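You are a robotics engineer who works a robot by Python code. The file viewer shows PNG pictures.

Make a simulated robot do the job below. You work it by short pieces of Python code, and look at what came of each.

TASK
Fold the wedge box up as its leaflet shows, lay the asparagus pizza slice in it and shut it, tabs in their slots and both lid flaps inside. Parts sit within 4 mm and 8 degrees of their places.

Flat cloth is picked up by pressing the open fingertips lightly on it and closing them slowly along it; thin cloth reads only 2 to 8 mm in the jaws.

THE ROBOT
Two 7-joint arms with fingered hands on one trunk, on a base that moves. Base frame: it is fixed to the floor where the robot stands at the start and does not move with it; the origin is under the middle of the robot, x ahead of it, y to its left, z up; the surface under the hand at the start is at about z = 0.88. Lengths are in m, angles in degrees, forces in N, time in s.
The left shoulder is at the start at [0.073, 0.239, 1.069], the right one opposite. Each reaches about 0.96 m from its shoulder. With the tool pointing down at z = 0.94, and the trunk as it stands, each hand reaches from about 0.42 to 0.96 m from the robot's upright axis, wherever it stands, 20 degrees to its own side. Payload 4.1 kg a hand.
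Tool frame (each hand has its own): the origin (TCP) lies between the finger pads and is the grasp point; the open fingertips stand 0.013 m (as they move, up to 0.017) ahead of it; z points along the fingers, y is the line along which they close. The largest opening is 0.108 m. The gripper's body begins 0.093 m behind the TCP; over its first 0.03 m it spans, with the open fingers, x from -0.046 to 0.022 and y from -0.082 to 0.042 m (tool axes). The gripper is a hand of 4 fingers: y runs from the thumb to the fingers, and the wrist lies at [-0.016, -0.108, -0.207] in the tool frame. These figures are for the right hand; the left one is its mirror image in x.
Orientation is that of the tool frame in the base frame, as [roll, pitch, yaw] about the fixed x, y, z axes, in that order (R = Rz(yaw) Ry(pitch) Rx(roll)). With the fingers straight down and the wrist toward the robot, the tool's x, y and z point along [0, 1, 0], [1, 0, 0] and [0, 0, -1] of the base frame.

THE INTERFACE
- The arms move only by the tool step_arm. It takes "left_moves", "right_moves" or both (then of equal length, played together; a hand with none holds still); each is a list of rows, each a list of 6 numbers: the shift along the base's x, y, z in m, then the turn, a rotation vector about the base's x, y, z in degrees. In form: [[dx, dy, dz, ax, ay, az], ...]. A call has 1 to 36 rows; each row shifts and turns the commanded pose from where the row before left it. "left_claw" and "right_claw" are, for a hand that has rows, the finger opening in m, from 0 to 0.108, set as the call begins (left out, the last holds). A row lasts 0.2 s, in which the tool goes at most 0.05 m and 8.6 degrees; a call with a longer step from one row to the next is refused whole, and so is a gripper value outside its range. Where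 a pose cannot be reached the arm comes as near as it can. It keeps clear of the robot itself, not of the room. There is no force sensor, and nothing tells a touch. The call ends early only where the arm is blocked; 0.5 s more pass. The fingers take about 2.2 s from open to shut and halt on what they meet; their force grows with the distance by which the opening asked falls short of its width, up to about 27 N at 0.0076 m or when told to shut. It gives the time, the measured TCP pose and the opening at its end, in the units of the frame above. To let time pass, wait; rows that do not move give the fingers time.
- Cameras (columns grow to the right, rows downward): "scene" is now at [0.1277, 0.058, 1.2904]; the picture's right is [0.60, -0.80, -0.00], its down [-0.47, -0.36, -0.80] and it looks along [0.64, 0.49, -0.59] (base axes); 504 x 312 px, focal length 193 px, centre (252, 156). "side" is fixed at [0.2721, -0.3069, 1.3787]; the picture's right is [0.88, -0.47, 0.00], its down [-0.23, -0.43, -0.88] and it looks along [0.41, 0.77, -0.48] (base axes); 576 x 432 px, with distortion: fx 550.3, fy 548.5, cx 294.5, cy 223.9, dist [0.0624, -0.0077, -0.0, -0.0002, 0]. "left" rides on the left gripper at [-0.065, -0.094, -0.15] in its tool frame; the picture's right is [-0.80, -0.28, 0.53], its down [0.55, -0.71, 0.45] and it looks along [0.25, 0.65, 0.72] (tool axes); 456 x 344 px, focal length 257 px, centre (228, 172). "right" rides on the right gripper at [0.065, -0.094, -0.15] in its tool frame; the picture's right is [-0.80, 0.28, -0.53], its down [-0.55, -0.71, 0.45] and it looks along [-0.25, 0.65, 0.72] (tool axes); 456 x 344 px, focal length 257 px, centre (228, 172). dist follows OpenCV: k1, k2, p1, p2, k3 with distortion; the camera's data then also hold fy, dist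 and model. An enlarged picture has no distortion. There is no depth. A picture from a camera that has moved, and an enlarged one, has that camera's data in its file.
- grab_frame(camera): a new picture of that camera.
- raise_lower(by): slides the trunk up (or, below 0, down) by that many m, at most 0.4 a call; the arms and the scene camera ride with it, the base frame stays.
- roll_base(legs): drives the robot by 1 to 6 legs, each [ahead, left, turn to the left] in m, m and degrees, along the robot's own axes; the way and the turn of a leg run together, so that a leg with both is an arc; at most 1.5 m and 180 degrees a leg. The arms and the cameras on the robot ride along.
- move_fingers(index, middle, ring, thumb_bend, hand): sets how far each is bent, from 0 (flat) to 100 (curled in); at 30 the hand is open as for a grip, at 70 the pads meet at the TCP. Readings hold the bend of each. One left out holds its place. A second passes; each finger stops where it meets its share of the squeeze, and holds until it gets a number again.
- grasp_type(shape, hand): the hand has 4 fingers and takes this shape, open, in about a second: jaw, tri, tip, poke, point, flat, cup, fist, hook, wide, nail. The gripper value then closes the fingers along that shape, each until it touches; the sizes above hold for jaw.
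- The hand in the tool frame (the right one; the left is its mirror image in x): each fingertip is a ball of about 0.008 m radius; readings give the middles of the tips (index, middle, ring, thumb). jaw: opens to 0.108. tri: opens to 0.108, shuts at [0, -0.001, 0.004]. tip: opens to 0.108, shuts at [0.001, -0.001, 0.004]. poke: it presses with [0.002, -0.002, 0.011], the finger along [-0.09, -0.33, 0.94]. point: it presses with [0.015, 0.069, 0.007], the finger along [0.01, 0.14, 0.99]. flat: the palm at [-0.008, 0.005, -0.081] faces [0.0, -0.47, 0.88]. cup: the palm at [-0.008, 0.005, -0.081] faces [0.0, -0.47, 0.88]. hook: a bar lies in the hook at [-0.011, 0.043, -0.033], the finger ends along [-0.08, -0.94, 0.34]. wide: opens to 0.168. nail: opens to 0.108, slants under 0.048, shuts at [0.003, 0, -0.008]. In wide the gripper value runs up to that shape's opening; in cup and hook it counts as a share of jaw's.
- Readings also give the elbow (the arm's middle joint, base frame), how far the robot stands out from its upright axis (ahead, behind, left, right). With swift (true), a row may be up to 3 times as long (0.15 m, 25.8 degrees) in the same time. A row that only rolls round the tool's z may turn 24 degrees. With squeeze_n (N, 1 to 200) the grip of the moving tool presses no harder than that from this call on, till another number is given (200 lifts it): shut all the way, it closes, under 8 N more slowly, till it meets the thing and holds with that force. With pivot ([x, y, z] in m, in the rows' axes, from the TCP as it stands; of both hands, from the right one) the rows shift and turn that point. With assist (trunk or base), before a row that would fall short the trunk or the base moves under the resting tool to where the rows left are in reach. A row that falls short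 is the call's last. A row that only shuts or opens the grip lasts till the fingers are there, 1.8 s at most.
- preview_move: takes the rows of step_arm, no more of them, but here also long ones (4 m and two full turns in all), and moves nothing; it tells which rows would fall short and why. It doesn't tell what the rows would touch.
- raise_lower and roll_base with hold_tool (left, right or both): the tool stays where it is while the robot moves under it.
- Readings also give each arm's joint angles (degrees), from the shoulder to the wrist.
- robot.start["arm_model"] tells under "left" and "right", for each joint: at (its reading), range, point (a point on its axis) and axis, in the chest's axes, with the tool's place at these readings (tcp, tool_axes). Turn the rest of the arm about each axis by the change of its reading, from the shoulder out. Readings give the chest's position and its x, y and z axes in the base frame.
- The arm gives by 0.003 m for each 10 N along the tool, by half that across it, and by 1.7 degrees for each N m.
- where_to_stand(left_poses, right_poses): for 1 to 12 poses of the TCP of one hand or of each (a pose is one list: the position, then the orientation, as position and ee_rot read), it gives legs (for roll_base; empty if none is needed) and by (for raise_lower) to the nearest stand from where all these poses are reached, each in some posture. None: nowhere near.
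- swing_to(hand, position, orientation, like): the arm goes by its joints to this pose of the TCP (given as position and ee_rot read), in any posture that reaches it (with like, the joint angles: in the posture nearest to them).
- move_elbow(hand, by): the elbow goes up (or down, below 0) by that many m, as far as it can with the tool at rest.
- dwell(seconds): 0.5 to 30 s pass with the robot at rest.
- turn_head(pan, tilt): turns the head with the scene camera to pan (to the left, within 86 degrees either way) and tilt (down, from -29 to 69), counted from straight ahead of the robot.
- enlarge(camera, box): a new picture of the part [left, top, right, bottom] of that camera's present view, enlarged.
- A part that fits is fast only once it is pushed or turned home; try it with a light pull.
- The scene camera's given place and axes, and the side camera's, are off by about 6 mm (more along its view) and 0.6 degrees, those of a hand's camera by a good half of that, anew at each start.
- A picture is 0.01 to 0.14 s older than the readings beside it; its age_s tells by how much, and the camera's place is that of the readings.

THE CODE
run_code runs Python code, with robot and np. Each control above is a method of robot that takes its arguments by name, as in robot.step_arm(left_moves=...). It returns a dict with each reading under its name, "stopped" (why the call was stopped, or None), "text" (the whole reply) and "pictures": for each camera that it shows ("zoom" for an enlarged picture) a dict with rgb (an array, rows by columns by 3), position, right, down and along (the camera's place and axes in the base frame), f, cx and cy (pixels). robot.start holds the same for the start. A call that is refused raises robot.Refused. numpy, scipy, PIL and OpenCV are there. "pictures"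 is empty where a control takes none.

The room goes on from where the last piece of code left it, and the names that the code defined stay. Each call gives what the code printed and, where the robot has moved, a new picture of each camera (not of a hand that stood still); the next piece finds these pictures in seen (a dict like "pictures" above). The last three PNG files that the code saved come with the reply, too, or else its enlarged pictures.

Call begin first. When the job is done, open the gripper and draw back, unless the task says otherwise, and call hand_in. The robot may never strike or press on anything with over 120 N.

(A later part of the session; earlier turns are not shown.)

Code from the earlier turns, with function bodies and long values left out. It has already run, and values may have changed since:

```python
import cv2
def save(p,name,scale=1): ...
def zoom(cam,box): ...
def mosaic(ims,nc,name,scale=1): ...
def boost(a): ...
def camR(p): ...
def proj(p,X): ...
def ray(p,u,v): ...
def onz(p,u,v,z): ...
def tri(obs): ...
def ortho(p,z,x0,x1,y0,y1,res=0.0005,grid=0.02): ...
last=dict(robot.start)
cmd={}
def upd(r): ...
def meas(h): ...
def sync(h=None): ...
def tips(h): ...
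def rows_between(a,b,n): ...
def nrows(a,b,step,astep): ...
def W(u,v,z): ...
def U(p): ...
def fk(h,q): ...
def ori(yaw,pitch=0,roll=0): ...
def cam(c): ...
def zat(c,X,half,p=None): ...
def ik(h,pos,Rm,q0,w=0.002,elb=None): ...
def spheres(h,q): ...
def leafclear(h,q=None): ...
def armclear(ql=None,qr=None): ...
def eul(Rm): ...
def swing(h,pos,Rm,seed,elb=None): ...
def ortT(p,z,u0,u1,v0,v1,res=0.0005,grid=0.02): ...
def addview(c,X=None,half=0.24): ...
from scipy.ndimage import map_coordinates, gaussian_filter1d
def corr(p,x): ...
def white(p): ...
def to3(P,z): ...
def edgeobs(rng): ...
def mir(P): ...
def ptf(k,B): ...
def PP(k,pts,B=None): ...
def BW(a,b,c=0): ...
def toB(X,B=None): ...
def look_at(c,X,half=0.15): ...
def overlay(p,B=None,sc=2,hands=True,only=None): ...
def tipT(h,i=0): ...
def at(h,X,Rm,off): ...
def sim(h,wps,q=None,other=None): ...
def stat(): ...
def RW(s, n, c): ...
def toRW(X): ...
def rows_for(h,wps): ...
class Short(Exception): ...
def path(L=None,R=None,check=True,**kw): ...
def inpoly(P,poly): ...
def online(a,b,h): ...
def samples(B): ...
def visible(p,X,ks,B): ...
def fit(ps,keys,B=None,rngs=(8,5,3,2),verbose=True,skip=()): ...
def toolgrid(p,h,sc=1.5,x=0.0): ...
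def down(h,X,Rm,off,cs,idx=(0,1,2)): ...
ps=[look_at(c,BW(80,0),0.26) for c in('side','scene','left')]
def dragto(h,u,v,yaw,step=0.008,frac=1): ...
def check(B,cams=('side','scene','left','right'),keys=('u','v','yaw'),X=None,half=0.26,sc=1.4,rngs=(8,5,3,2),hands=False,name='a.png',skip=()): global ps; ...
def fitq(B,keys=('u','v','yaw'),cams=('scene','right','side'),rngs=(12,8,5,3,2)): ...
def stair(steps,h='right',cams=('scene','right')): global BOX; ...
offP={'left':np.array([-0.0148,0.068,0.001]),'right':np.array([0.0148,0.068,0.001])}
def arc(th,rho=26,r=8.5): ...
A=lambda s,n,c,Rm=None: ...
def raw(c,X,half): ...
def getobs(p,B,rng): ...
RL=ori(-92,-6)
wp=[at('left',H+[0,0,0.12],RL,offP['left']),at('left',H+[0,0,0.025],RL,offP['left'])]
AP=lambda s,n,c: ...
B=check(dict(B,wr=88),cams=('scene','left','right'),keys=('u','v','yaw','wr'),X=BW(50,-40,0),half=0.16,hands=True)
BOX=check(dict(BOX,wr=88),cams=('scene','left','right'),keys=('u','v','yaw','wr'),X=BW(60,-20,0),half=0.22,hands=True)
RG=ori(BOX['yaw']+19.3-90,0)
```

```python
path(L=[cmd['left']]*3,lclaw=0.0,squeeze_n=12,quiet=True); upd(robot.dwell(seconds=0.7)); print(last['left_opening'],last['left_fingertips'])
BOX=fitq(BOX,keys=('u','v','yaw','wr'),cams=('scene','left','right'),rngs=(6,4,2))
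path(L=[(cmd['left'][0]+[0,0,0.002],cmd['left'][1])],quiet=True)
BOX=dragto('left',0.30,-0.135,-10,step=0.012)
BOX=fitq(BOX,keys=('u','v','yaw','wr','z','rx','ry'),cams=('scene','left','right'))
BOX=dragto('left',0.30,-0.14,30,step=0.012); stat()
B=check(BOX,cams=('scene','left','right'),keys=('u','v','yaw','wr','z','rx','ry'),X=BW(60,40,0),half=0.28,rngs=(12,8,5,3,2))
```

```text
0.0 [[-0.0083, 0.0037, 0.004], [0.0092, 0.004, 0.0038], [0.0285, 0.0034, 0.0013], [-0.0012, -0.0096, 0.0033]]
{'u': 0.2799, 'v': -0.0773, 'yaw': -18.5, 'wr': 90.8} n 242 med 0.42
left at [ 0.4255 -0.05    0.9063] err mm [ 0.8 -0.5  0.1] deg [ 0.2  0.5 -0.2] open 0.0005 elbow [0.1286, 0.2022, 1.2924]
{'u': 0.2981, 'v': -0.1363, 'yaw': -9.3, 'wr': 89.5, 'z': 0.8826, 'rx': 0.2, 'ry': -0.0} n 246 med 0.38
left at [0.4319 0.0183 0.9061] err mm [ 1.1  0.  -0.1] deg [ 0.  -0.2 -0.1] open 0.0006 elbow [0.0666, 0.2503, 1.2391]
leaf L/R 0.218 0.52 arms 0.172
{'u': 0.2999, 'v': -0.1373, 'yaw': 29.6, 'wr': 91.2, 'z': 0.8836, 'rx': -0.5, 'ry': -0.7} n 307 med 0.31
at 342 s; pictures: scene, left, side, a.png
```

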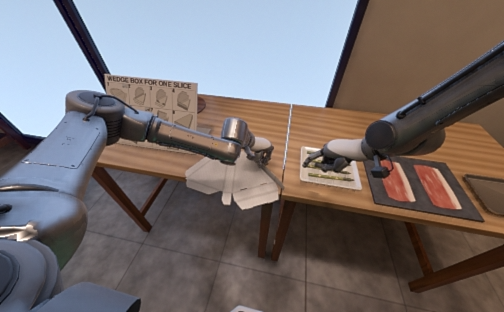

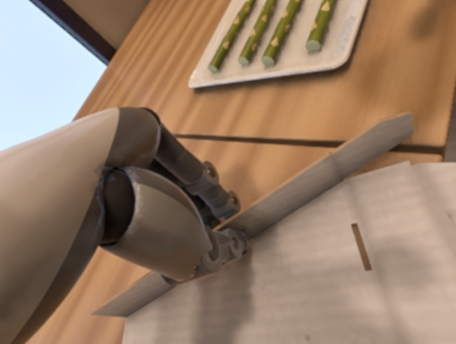

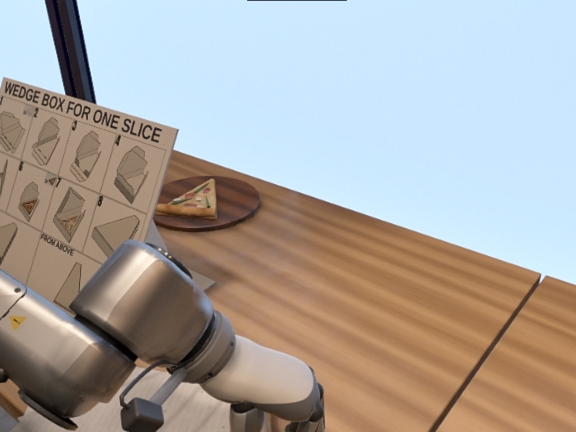

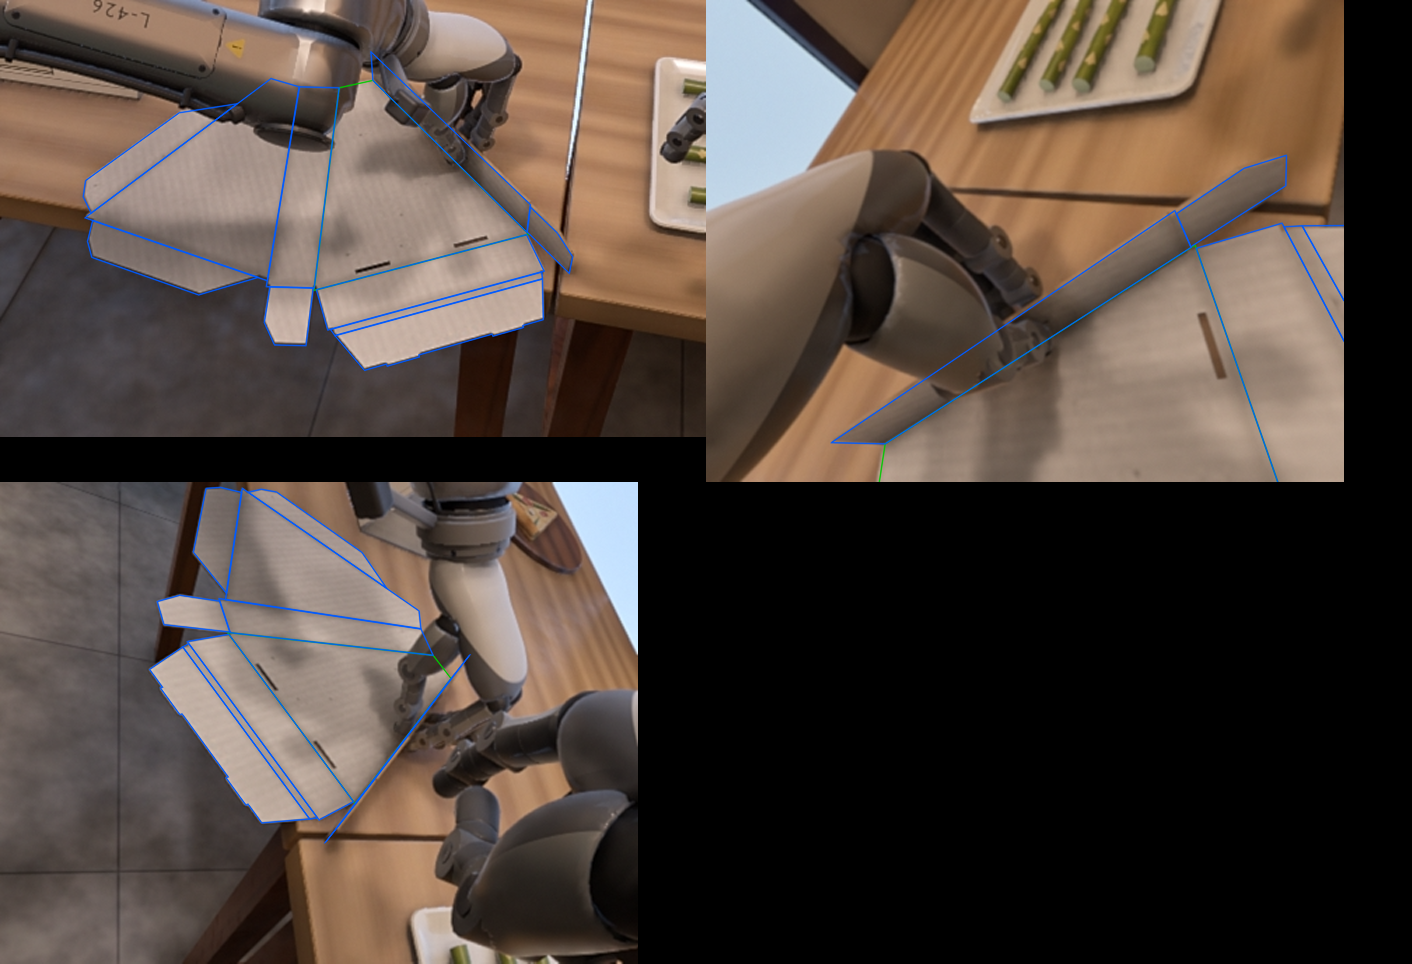

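```python
BOX=dict(B,rx=0,ry=0,z=0.8822)
path(L=[(cmd['left'][0]-[0,0,0.002],cmd['left'][1])],quiet=True)
path(L=[cmd['left']]*4,lclaw=0.035,quiet=True); upd(robot.dwell(seconds=0.6))
path(L=[(cmd['left'][0]+[0,0,0.08],cmd['left'][1]),(W(0.25,0.12,1.02),ori(-45,10))],quiet=True)
upd(robot.grasp_type(shape='point',hand='left'))
BOX=fitq(BOX,keys=('u','v','yaw','wr'),cams=('scene','left','right'),rngs=(6,4,2))
RR=ori(42,8); H=BW(24,6,0)
path(R=[at('right',H+[0,0,0.08],RR,offP['right']),at('right',H+[0,0,0.02],RR,offP['right'])]); down('right',H,RR,offP['right'],[7,1],idx=(0,))
def LW(s,n,c): return BW(*(np.array([2,86.7])+s*np.array([0.9437,-0.3308])+n*np.array([0.3308,0.9437])),c)
def toLW(X):
    b=toB(X); d=b[:2]-[2,86.7]; return np.array([d@[0.9437,-0.3308],d@[0.3308,0.9437],b[2]]).round(1)
RL=ori(-48,35)
AL=lambda s,n,c,Rm: at('left',LW(s,n,c),Rm,offP['left'])
print(U(LW(32,166,0)),U(LW(10,200,0)))
wp=[AL(8,205,60,RL),AL(8,205,-13,RL)]; sim('left',wp+[AL(32,166,-13,RL)]); path(L=wp); stat(); print(U(fk('left',last['left_joint angles'])[2]))
B=check(BOX,cams=('scene','left'),keys=('u','v','yaw','wr'),X=BW(40,140,0),half=0.22,hands=True)
```

```text
{'u': 0.3009, 'v': -0.1378, 'yaw': 30.1, 'wr': 91.0} n 425 med 0.37
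Traceback (most recent call last):
  File "code48", line 8, in <module>
    path(R=[at('right',H+[0,0,0.08],RR,offP['right']),at('right',H+[0,0,0.02],RR,offP['right'])]); down('right',H,RR,offP['right'],[7,1],idx=(0,))
    ~~~~^^^^^^^^^^^^^^^^^^^^^^^^^^^^^^^^^^^^^^^^^^^^^^^^^^^^^^^^^^^^^^^^^^^^^^^^^^^^^^^^^^^^^^^^^
  File "code19", line 18, in path
    if not t.startswith('every row is in reach'): raise Short(t)
                                                  ^^^^^^^^^^^^^^
Short: right hand would fall short: row 1, 2 (row 1: the arm would meet the robot's body; short by 0.062 m and 5.0 degrees; another posture of the arm reaches the last pose; with assist the robot looks for a place from which the rows are in reach)
right fingertips at the last pose, as now bent (base frame): [[0.342, 0.013, 0.903], [0.33, -0.073, 0.952], [0.343, -0.083, 0.958], [0.329, -0.022, 0.926]]
at 351 s; pictures: scene, left, side, 809_zoom.png, 811_zoom.png, 813_zoom.png
```

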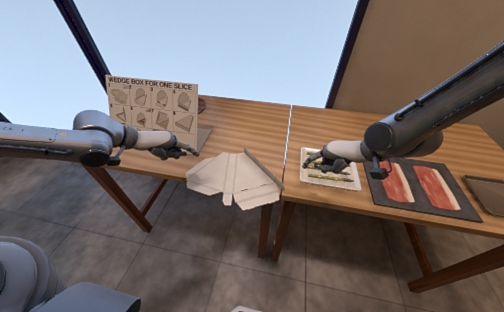

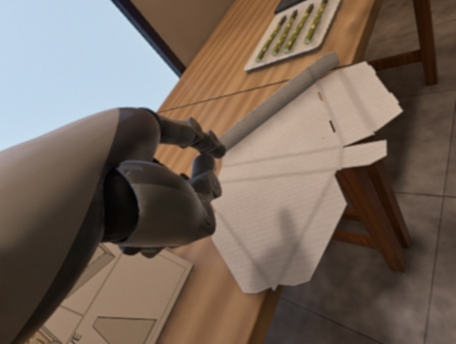

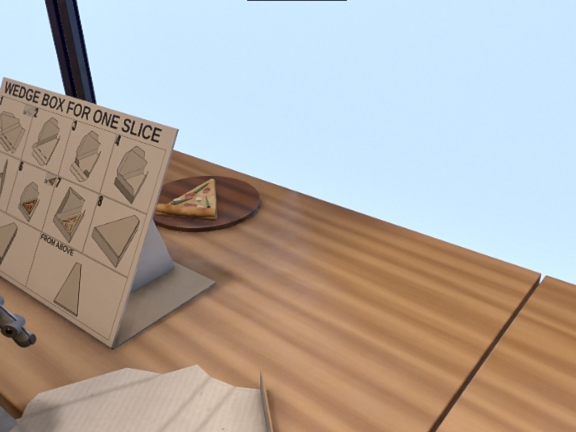

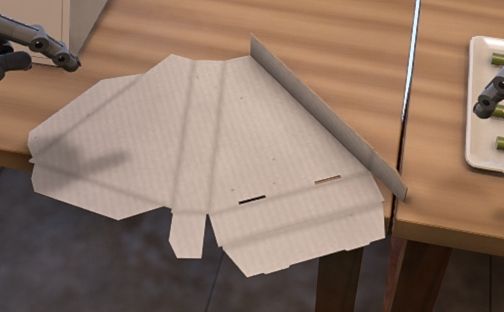

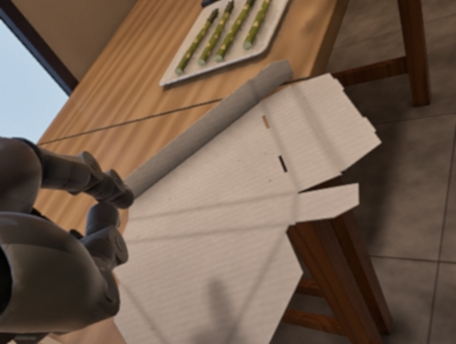

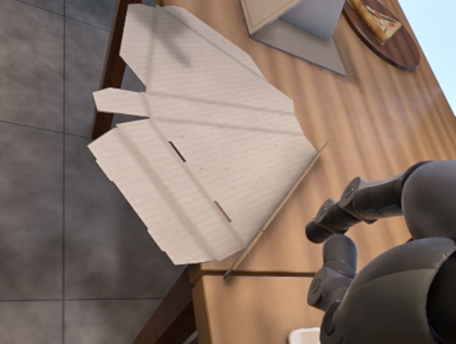

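```python
print(last['right_joint angles'],U(last['right_elbow']),last['left_joint angles'],U(last['left_elbow']),last['chest position'])
wp=[at('right',H+[0,0,0.08],RR,offP['right']),at('right',H+[0,0,0.02],RR,offP['right'])]
sim('right',wp)
r=upd(robot.move_elbow(hand='right',by=-0.12)); print(r['stopped'],last['right_joint angles'],U(last['right_elbow']))
sim('right',wp)
print(robot.preview_move(right_moves=rows_for('right',wp))['text'])
```

```text
[133.1, 42.2, -146.8, 130.0, 155.9, 14.2, -28.4] [ 0.1086 -0.5383  1.5684] [79.4, 102.5, -108.5, 133.3, 75.6, -9.9, 6.2] [-0.1004  0.3639  1.3859] [-0.1385, -0.3129, 1.2776]
sim right [ 118.    3. -145.  113.  162.   43.   -4.] err 3.0 leaf 0.337 arms 0.256
None [133.1, 42.2, -146.8, 130.0, 155.9, 14.2, -28.4] [ 0.1086 -0.5383  1.5684]
sim right [ 118.    3. -145.  113.  162.   43.   -4.] err 3.0 leaf 0.337 arms 0.256
right hand would fall short: row 1, 2 (row 1: the arm would meet the robot's body; short by 0.062 m and 5.0 degrees; another posture of the arm reaches the last pose; with assist the robot looks for a place from which the rows are in reach)
right fingertips at the last pose, as now bent (base frame): [[0.342, 0.013, 0.903], [0.33, -0.073, 0.952], [0.343, -0.083, 0.958], [0.329, -0.022, 0.926]]
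at 352 s; pictures: scene, left, side
```

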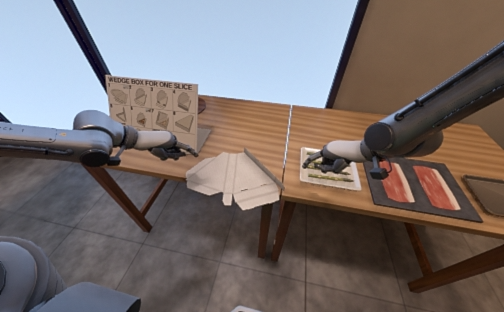

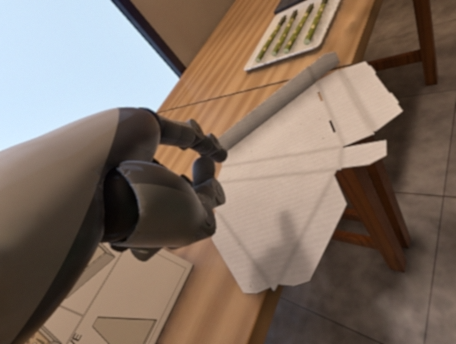

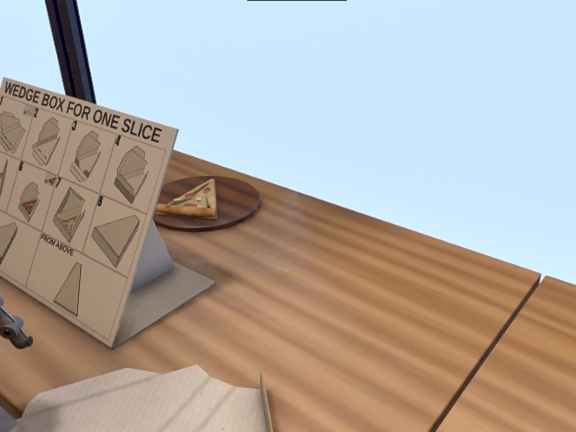

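```python
swing('right',W(0.27,-0.33,1.08),ori(50,5),[60,45,-70,115,40,-45,40],elb=1.2)
r=upd(robot.move_elbow(hand='left',by=-0.18)); sync('left'); print(r['stopped'],last['left_joint angles'],U(last['left_elbow']))
path(R=wp); down('right',H,RR,offP['right'],[7,1],idx=(0,)); print(last['right_joint angles'])
def LW(s,n,c): return BW(*(np.array([2,86.7])+s*np.array([0.9437,-0.3308])+n*np.array([0.3308,0.9437])),c)
def toLW(X):
    b=toB(X); d=b[:2]-[2,86.7]; return np.array([d@[0.9437,-0.3308],d@[0.3308,0.9437],b[2]]).round(1)
RL=ori(-48,30)
AL=lambda s,n,c,Rm: at('left',LW(s,n,c),Rm,offP['left'])
print(U(LW(32,166,0)),U(LW(10,200,0)))
wp=[AL(8,205,60,RL),AL(8,205,-13,RL)]; sim('left',wp+[AL(32,166,-13,RL)]); path(L=wp); stat(); print(U(fk('left',last['left_joint angles'])[2]),last['left_joint angles'])
B=check(BOX,cams=('scene','left'),keys=('u','v','yaw','wr'),X=BW(40,140,0),half=0.22,hands=True)
```

```text
plan [ 54.  60. -53. 139.  56. -65.  39.] 0.001 leaf 0.453 arms 0.285
None [53.6, 60.1, -52.5, 139.4, 55.7, -65.1, 39.7] [ 0.2691 -0.3299  1.0794]
None [-0.4, 79.1, -5.8, 131.3, 81.5, -45.6, -5.1] [-0.153   0.3801  1.2043]
right at [ 0.3253 -0.0537  0.8939] err mm [0.2 1.3 0.2] deg [ 0.1 -0.   0.2] open 0.1038 elbow [0.3261, -0.5176, 1.0323]
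7 [9.9] [ 0.6 -0.7  0.4]
1 [6.6] [ 1.2 -0.9  2.9]
[41.5, 29.4, -71.4, 115.8, 13.9, -63.4, 51.5]
[0.2596 0.1073 0.8822] [0.2316 0.1366 0.8822]
sim left [-13.  49.   5. 107. 105. -48. -64.] err 0.0 leaf 0.168 arms 0.296
left at [0.1074 0.2566 0.8352] err mm [-1.3 -0.8 -0.9] deg [ 0.1 -0.   0. ] open 0.1041 elbow [-0.3517, 0.1864, 1.0439]
leaf L/R 0.203 0.333 arms 0.347
[[-0.1843 -0.0698  1.2695]
 [-0.1908  0.0034  1.2705]
 [-0.2194  0.0932  1.2047]
 [-0.2554  0.3081  1.0455]
 [-0.1492  0.3285  1.0243]
 [ 0.0753  0.3511  0.963 ]
 [ 0.1092  0.3135  0.9415]] [-17.8, 52.4, 7.9, 105.7, 113.1, -49.1, -70.6]
{'u': 0.3016, 'v': -0.1379, 'yaw': 30.1, 'wr': 91.0} n 225 med 0.4
at 364 s; pictures: scene, right, left, side, a.png
```

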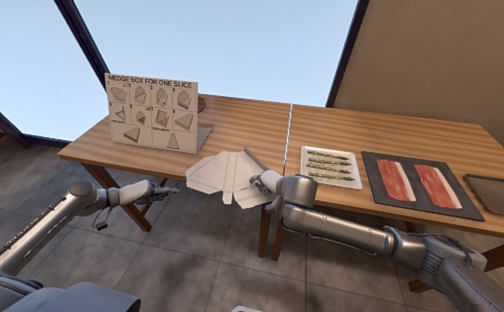

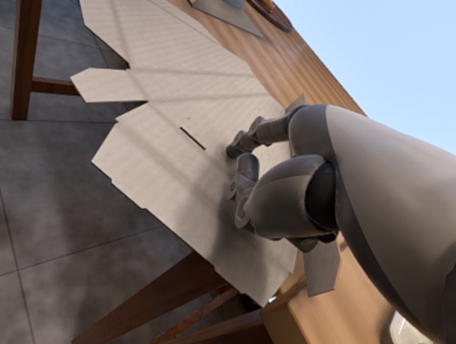

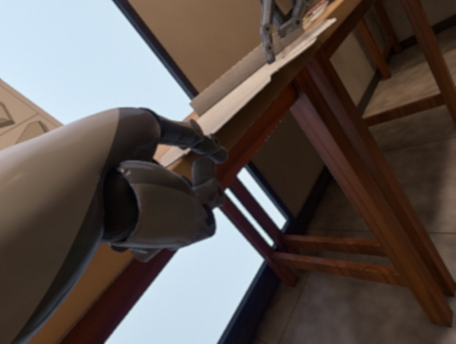

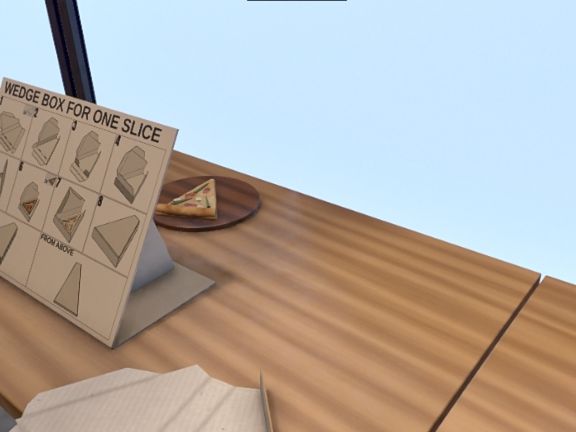

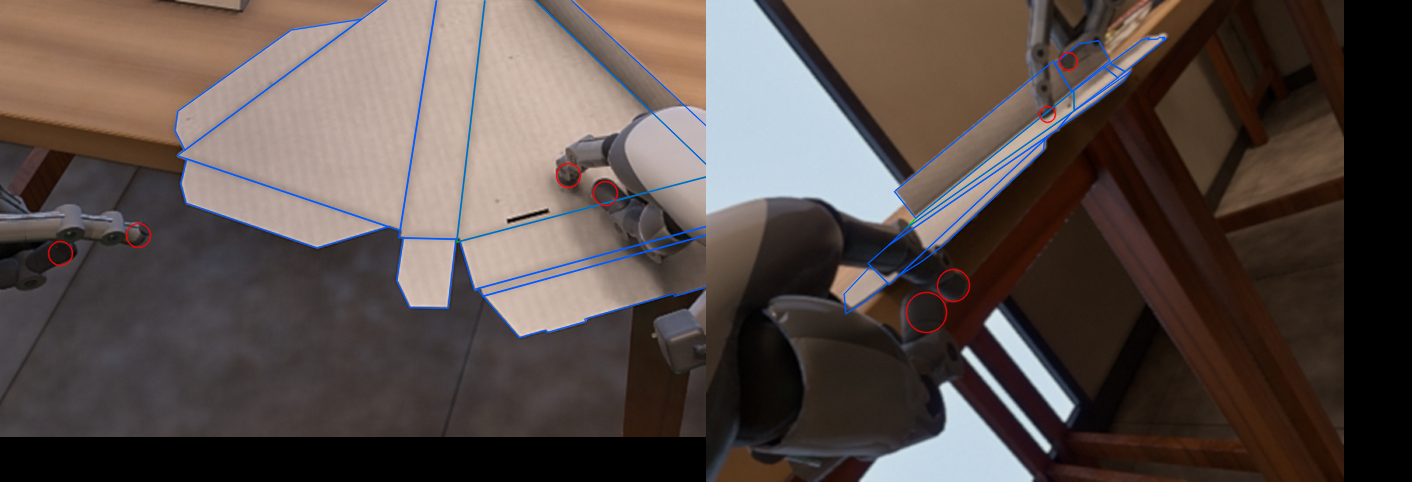

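```python
wp=[AL(8,205,-22,ori(-48,42)),AL(32,168,-22,ori(-48,42))]
path(L=wp,step=0.012); stat()
wp=[AL(32+t*0.1,*arc(t,168-t*0.2,max(8,20-t*0.3)),ori(-48-t*0.25,42-t*0.2)) for t in (5,10,20,30,40)]
path(L=wp,step=0.008); print(toLW(tips('left')[0]))
B=check(dict(BOX,wl=25,lid=17),cams=('scene','left','right'),keys=('u','v','yaw','wl','lid','fe'),X=BW(60,80,30),half=0.25,hands=True,rngs=(12,8,5,3,2))
```

```text
left at [0.1554 0.2362 0.8167] err mm [-1.2 -0.2  1.3] deg [ 0.3 -0.1 -0.1] open 0.1041 elbow [-0.3122, 0.155, 0.9924]
leaf L/R 0.174 0.333 arms 0.331
left at [0.1828 0.2142 0.9414] err mm [-1.4 -0.5 -0.3] deg [0.4 0.1 0.1] open 0.1041 elbow [-0.3068, 0.2357, 1.071]
[ 34.1 130.5  95.5]
{'u': 0.3017, 'v': -0.1386, 'yaw': 30.0, 'wl': 28.1, 'lid': 16.3, 'fe': 1.7} n 279 med 0.3
at 370 s; pictures: scene, right, left, side, a.png
```

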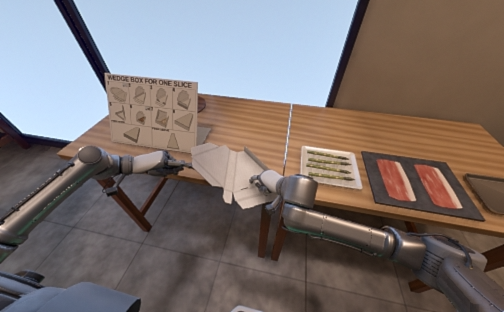

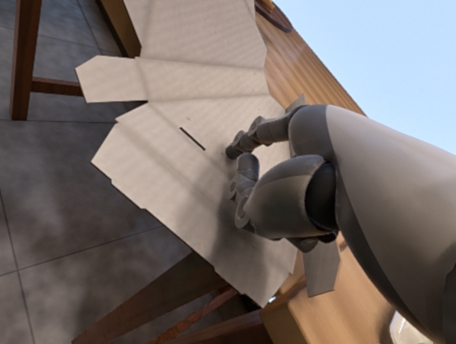

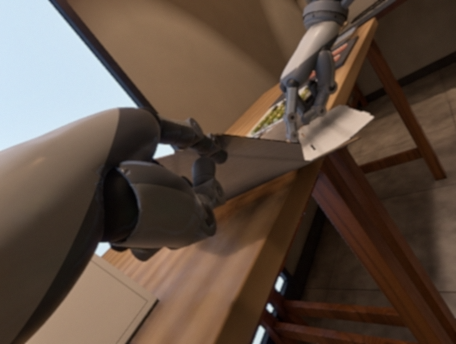

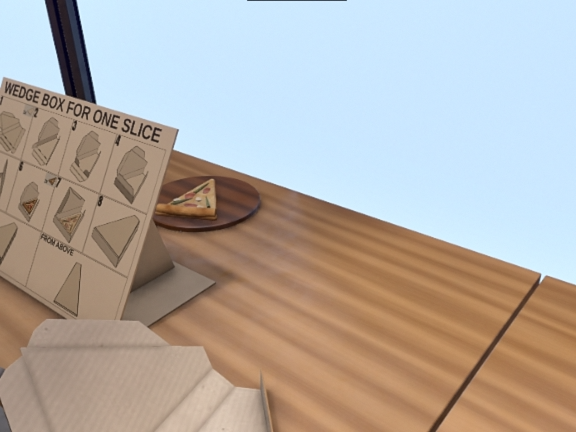

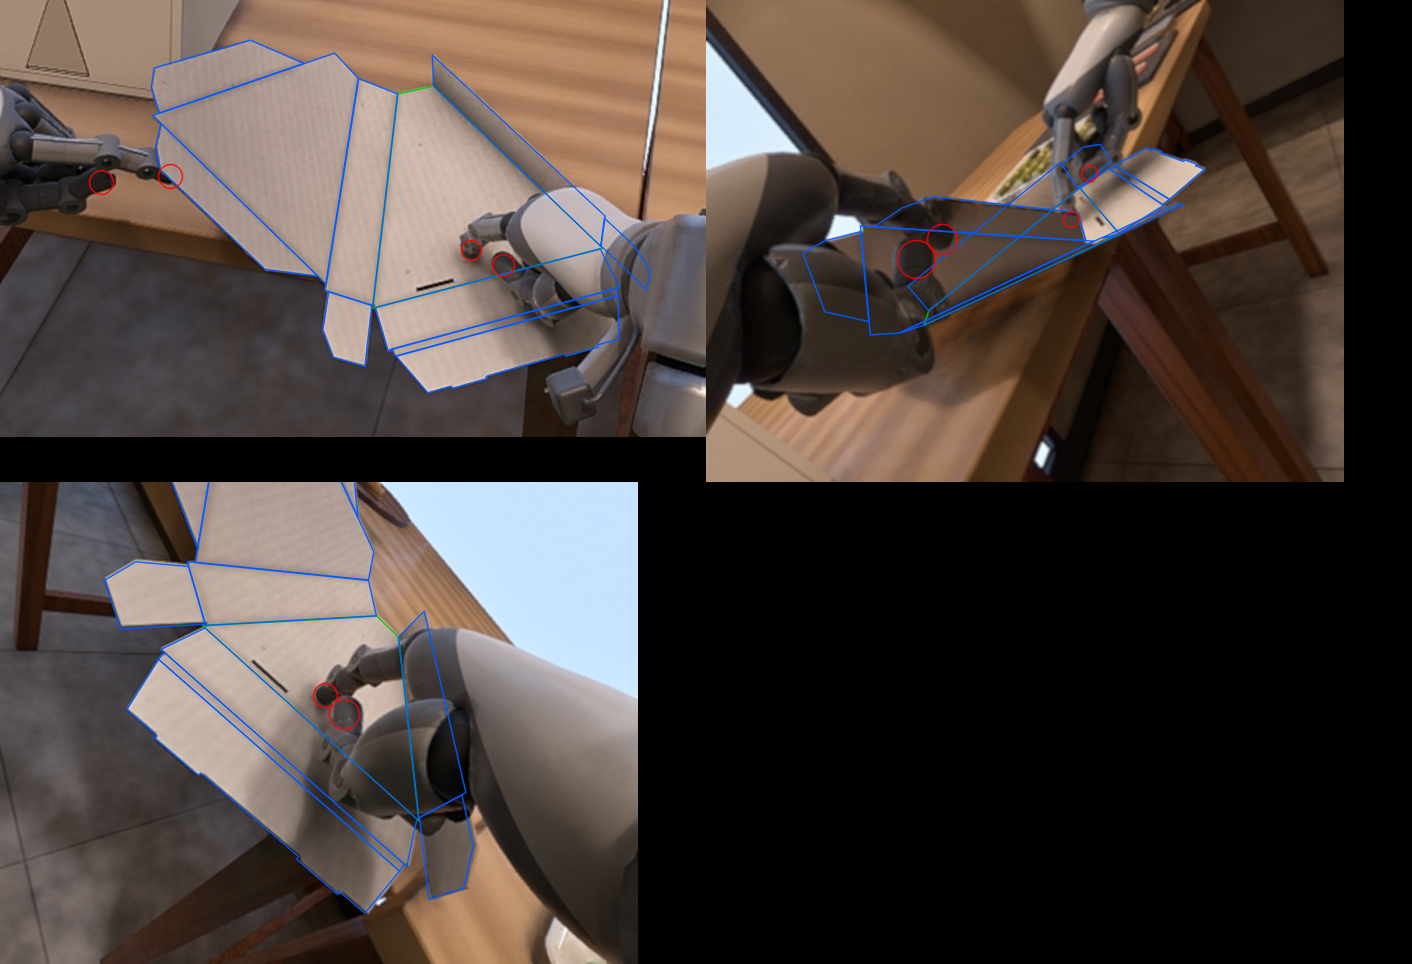

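```python
BOX=B
plan=[(50,150,40,-60,32),(60,130,45,-63,28),(68,105,50,-66,23),(75,80,52,-70,18),(81,55,55,-72,13),(86,38,55,-74,10),(90,27,55,-74,10)]
wp=[AL(s,*arc(t,r,7.5),ori(y,p)) for t,r,s,y,p in plan]; sim('left',wp)
path(L=wp,step=0.008); print(toLW(tips('left')[0]),tipT('left')); stat()
B=check(dict(BOX,wl=88,lid=3,fe=0),cams=('scene','left','right'),keys=('u','v','yaw','wl','lid','fe'),X=BW(60,40,60),half=0.25,hands=True,rngs=(12,8,5,3,2))
```

```text
sim left [ 23.  57. -26. 110.  91. -61. -42.] err 0.0 leaf 0.13 arms 0.147
left at [0.2746 0.1405 0.8983] err mm [-0.6 -0.9 -0.1] deg [-0.  -0.1 -0. ] open 0.0003 elbow [-0.1507, 0.27, 1.0876]
[53.7  7.7 27.4] [-0.015   0.0675  0.0005]
leaf L/R 0.136 0.334 arms 0.145
{'u': 0.302, 'v': -0.1381, 'yaw': 30.1, 'wl': 87.9, 'lid': 6.3, 'fe': 2.9} n 283 med 0.21
at 375 s; pictures: scene, right, left, side, a.png
```

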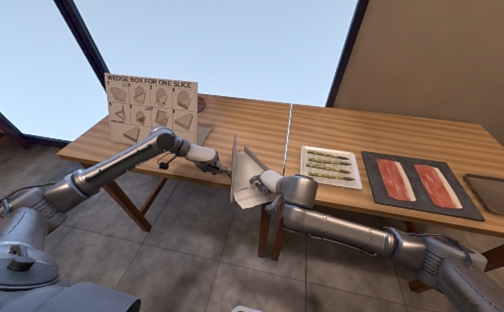

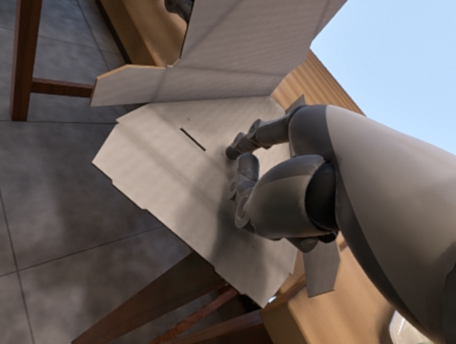

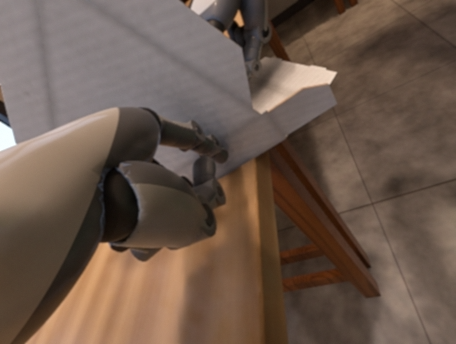

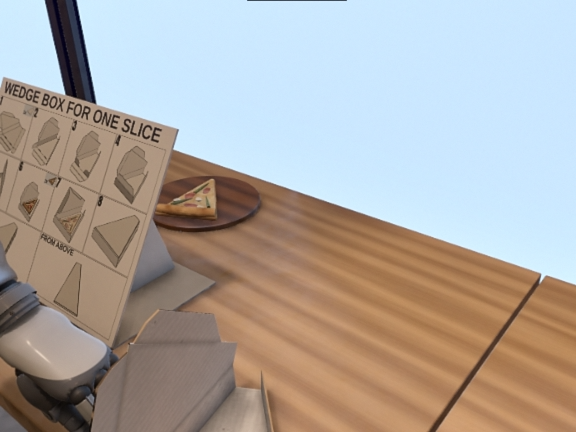

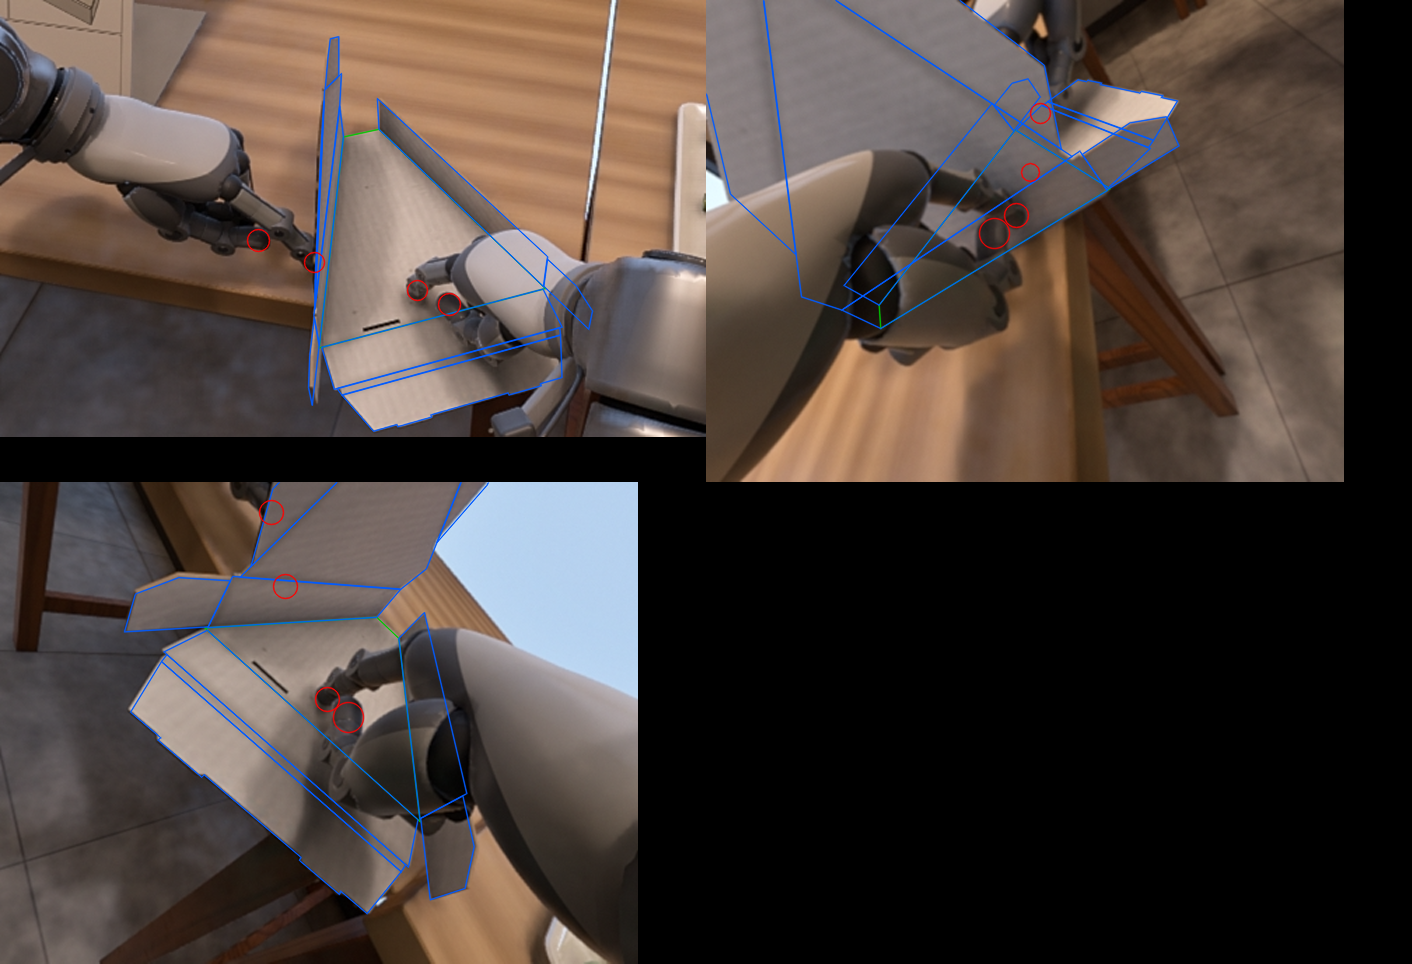

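```python
BOX=B; RL=ori(-74,10)
path(L=[AL(55,*arc(t,27,7),RL) for t in(100,110,120)],step=0.005); print(toLW(tips('left')[0]),tipT('left'))
B=check(dict(BOX,wl=120),cams=('scene','left','right'),keys=('u','v','yaw','wl','lid','fe'),X=BW(60,20,60),half=0.22,hands=True,rngs=(12,8,5,3,2))
```

```text
left at [0.2817 0.129  0.8984] err mm [-1.6 -0.4  0.1] deg [ 0.1 -0.  -0.1] open 0.1036 elbow [-0.1408, 0.269, 1.0831]
[52.9 -4.7 27.5] [-0.015  0.066  0.   ]
{'u': 0.301, 'v': -0.1419, 'yaw': 29.7, 'wl': 108.2, 'lid': 22.2, 'fe': 0.7} n 167 med 0.46
at 376 s; pictures: scene, right, left, side, a.png
```

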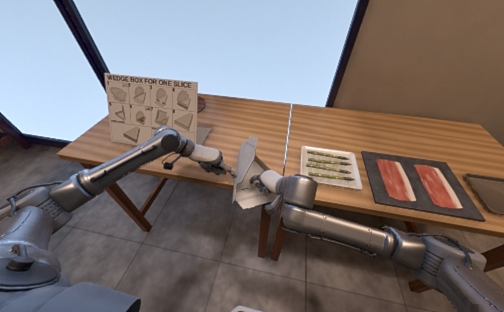

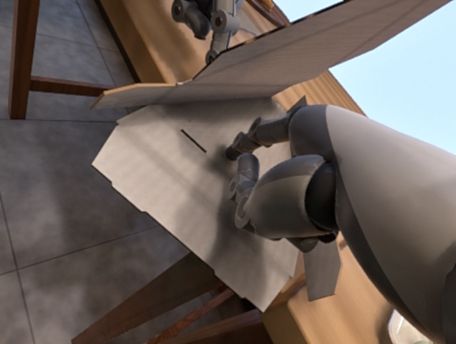

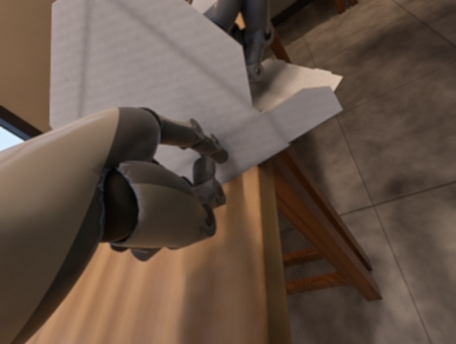

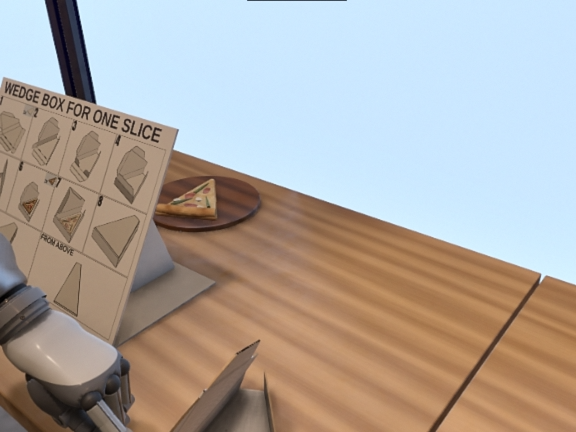

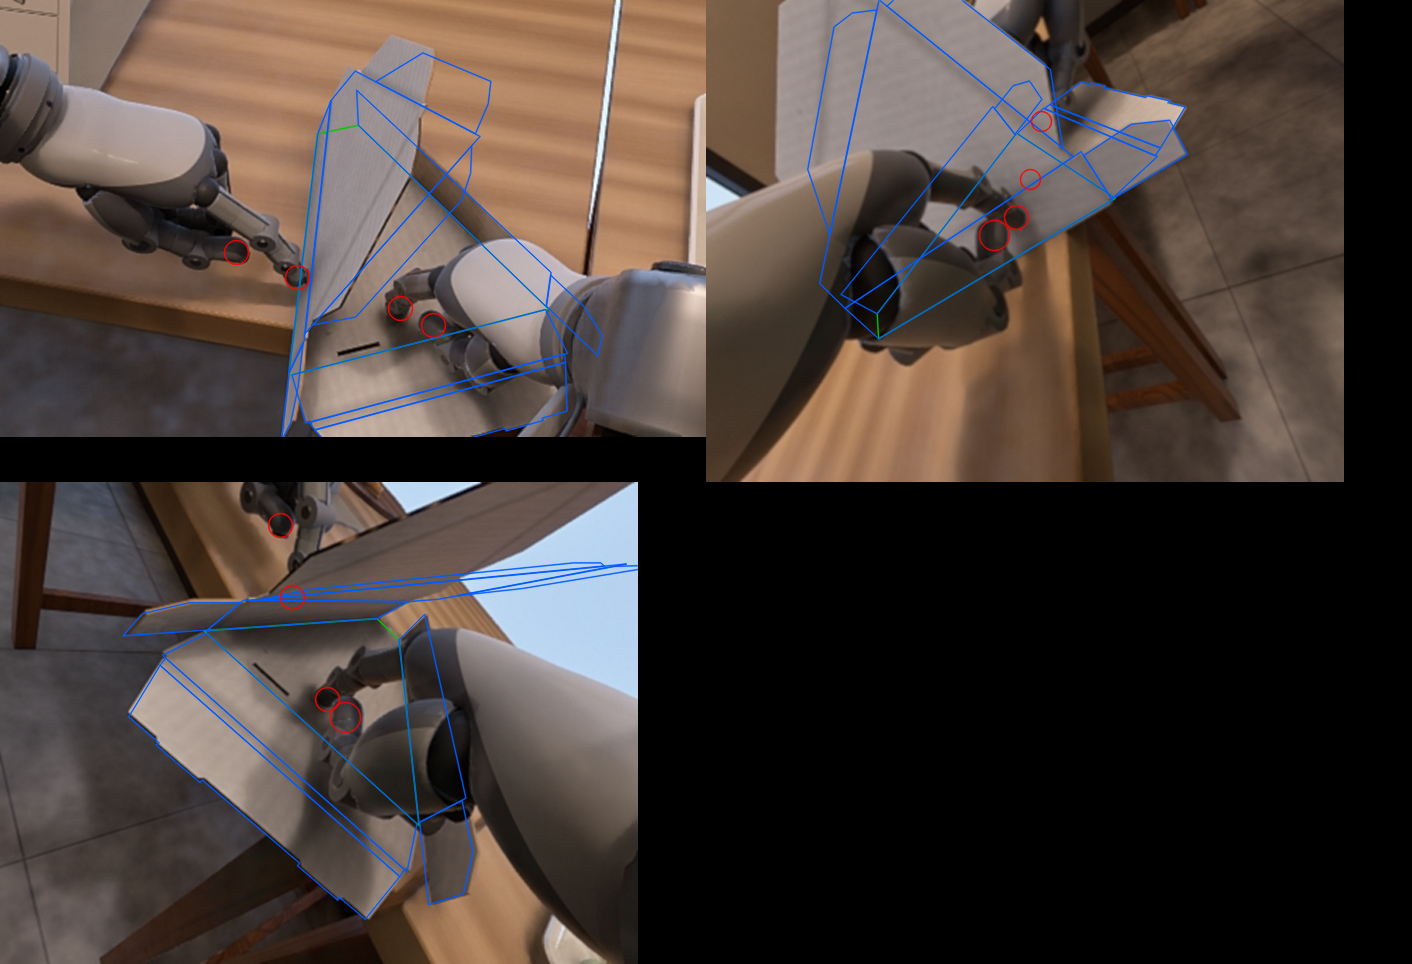

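```python
def multifit(ps,keys,B,alts,rngs=(8,5,3,2)):
    best=None
    for a in alts:
        Bb=fit(ps,list(keys),dict(B,**a),rngs=rngs,verbose=False); sc=score(ps,Bb)
        if best is None or sc>best[0]: best=(sc,Bb)
    print({k:round(best[1][k],4 if k in('u','v','z') else 1) for k in keys},'score',round(best[0],2)); return best[1]
def score(ps,B):
    sm=samples(B); ks=np.array([s[0] for s in sm]); P=np.array([s[1] for s in sm]); D=np.array([s[2] for s in sm])
    X=np.zeros((len(P),3)); X2=X.copy()
    for k in set(ks): X[ks==k]=PP(k,P[ks==k],B); X2[ks==k]=PP(k,(P+D)[ks==k],B)
    tot=0
    for p in ps:
        lab=cv2.GaussianBlur(cv2.cvtColor(p['rgb'],cv2.COLOR_RGB2LAB).astype(np.float32),(0,0),0.8)
        uv=proj(p,X); t=proj(p,X2)-uv; t/=np.linalg.norm(t,axis=1)[:,None]+1e-9; n=np.c_[-t[:,1],t[:,0]]
        H,Wd=lab.shape[:2]; ok=visible(p,X,ks,B)&(uv.min(1)>3)&(uv[:,0]<Wd-3)&(uv[:,1]<H-3)&(((X-p['position'])@p['along'])>0.03)
        f=lambda o:np.stack([map_coordinates(lab[...,c],[(uv+n*o)[:,1]-.5,(uv+n*o)[:,0]-.5],order=1) for c in range(3)],-1)
        G=np.linalg.norm((f(2)-f(-2))*[0.6,1.5,2.],axis=-1); tot+=(np.minimum(G,15)/15-0.3)[ok].sum()
    return tot
def show(B,name='a.png',sc=1.4,hands=True): mosaic([overlay(p,B,sc=sc,hands=hands) for p in ps],min(2,len(ps)),name)
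def grab(X,half=0.22,cams=('scene','left','right')):
    global ps; ps=[look_at(c,X,half) for c in cams]; return ps
BOX=multifit(ps,('u','v','yaw','wl','lid'),dict(B,lid=7,fe=0),[{'wl':w} for w in(104,110)])
path(R=[(cmd['right'][0]-[0,0,0.003],RR)]); print(tipT('right'))
path(L=[AL(55,*arc(t,26,6),RL) for t in(115,122,128)],step=0.005); print(toLW(tips('left')[0]),tipT('left'))
B=multifit(grab(BW(60,20,60)),('u','v','yaw','wl','lid'),BOX,[{'wl':w} for w in(112,118,124,130)]); show(B)
```

```text
{'u': 0.3021, 'v': -0.1418, 'yaw': 29.7, 'wl': 108.5, 'lid': 7.7} score 183.13
right at [ 0.3264 -0.0556  0.8768] err mm [ 1.3 -0.6  5.1] deg [ 0.9 -0.4 -0.1] open 0.1039 elbow [0.3158, -0.526, 1.0201]
[0.0147 0.0678 0.    ]
left at [0.2859 0.1223 0.8971] err mm [-1.6 -0.7  1.5] deg [ 0.1 -0.1  0. ] open 0.1038 elbow [-0.1339, 0.2653, 1.0762]
[ 52.7 -11.9  28.3] [-0.0154  0.0693 -0.0014]
{'u': 0.3024, 'v': -0.1423, 'yaw': 30.0, 'wl': 128.5, 'lid': 5.7} score 184.83
at 378 s; pictures: scene, right, left, side, a.png
```

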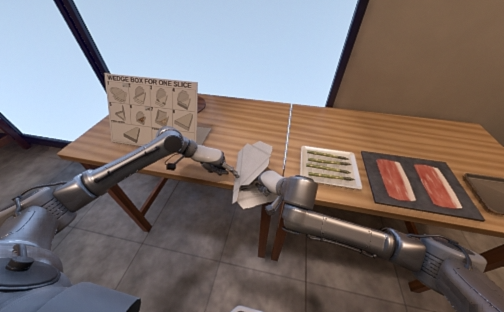

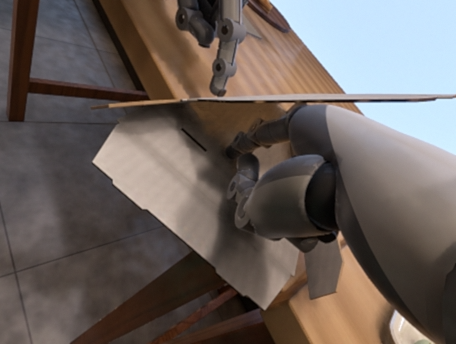

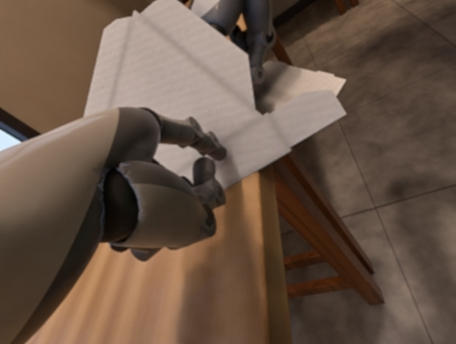

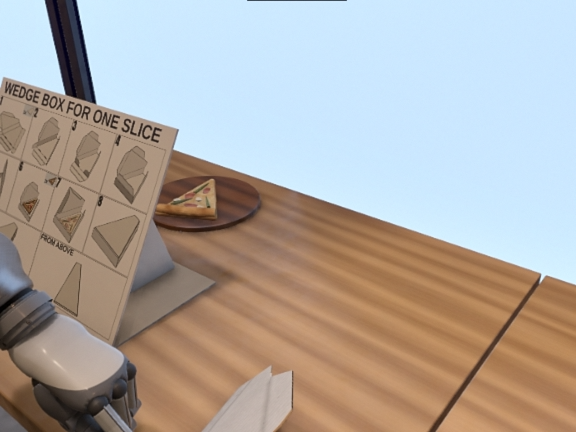

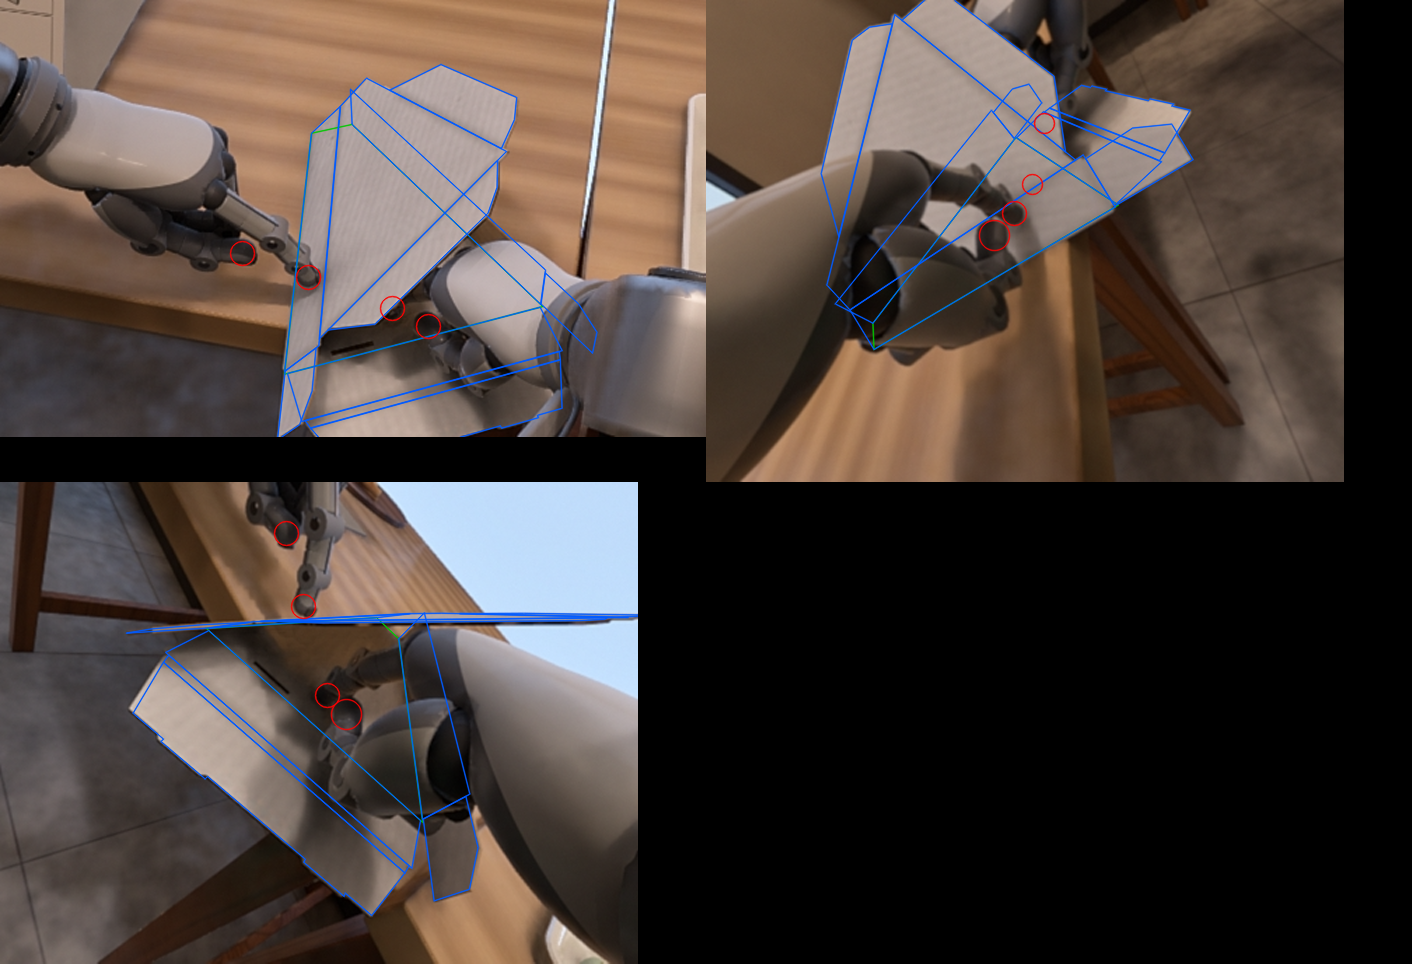

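```python
BOX=B
path(L=[AL(55,*arc(t,26,6),RL) for t in(115,100,85)]+[AL(55,45,28,RL)],step=0.006,quiet=True); upd(robot.dwell(seconds=1))
B=multifit(grab(BW(60,20,60)),('u','v','yaw','wl','lid','wr'),BOX,[{'wl':w} for w in(76,82,88,94)]); show(B)
```

```text
{'u': 0.3015, 'v': -0.1425, 'yaw': 29.3, 'wl': 84.8, 'lid': 5.2, 'wr': 92.5} score 196.82
at 382 s; pictures: scene, left, side, a.png
```

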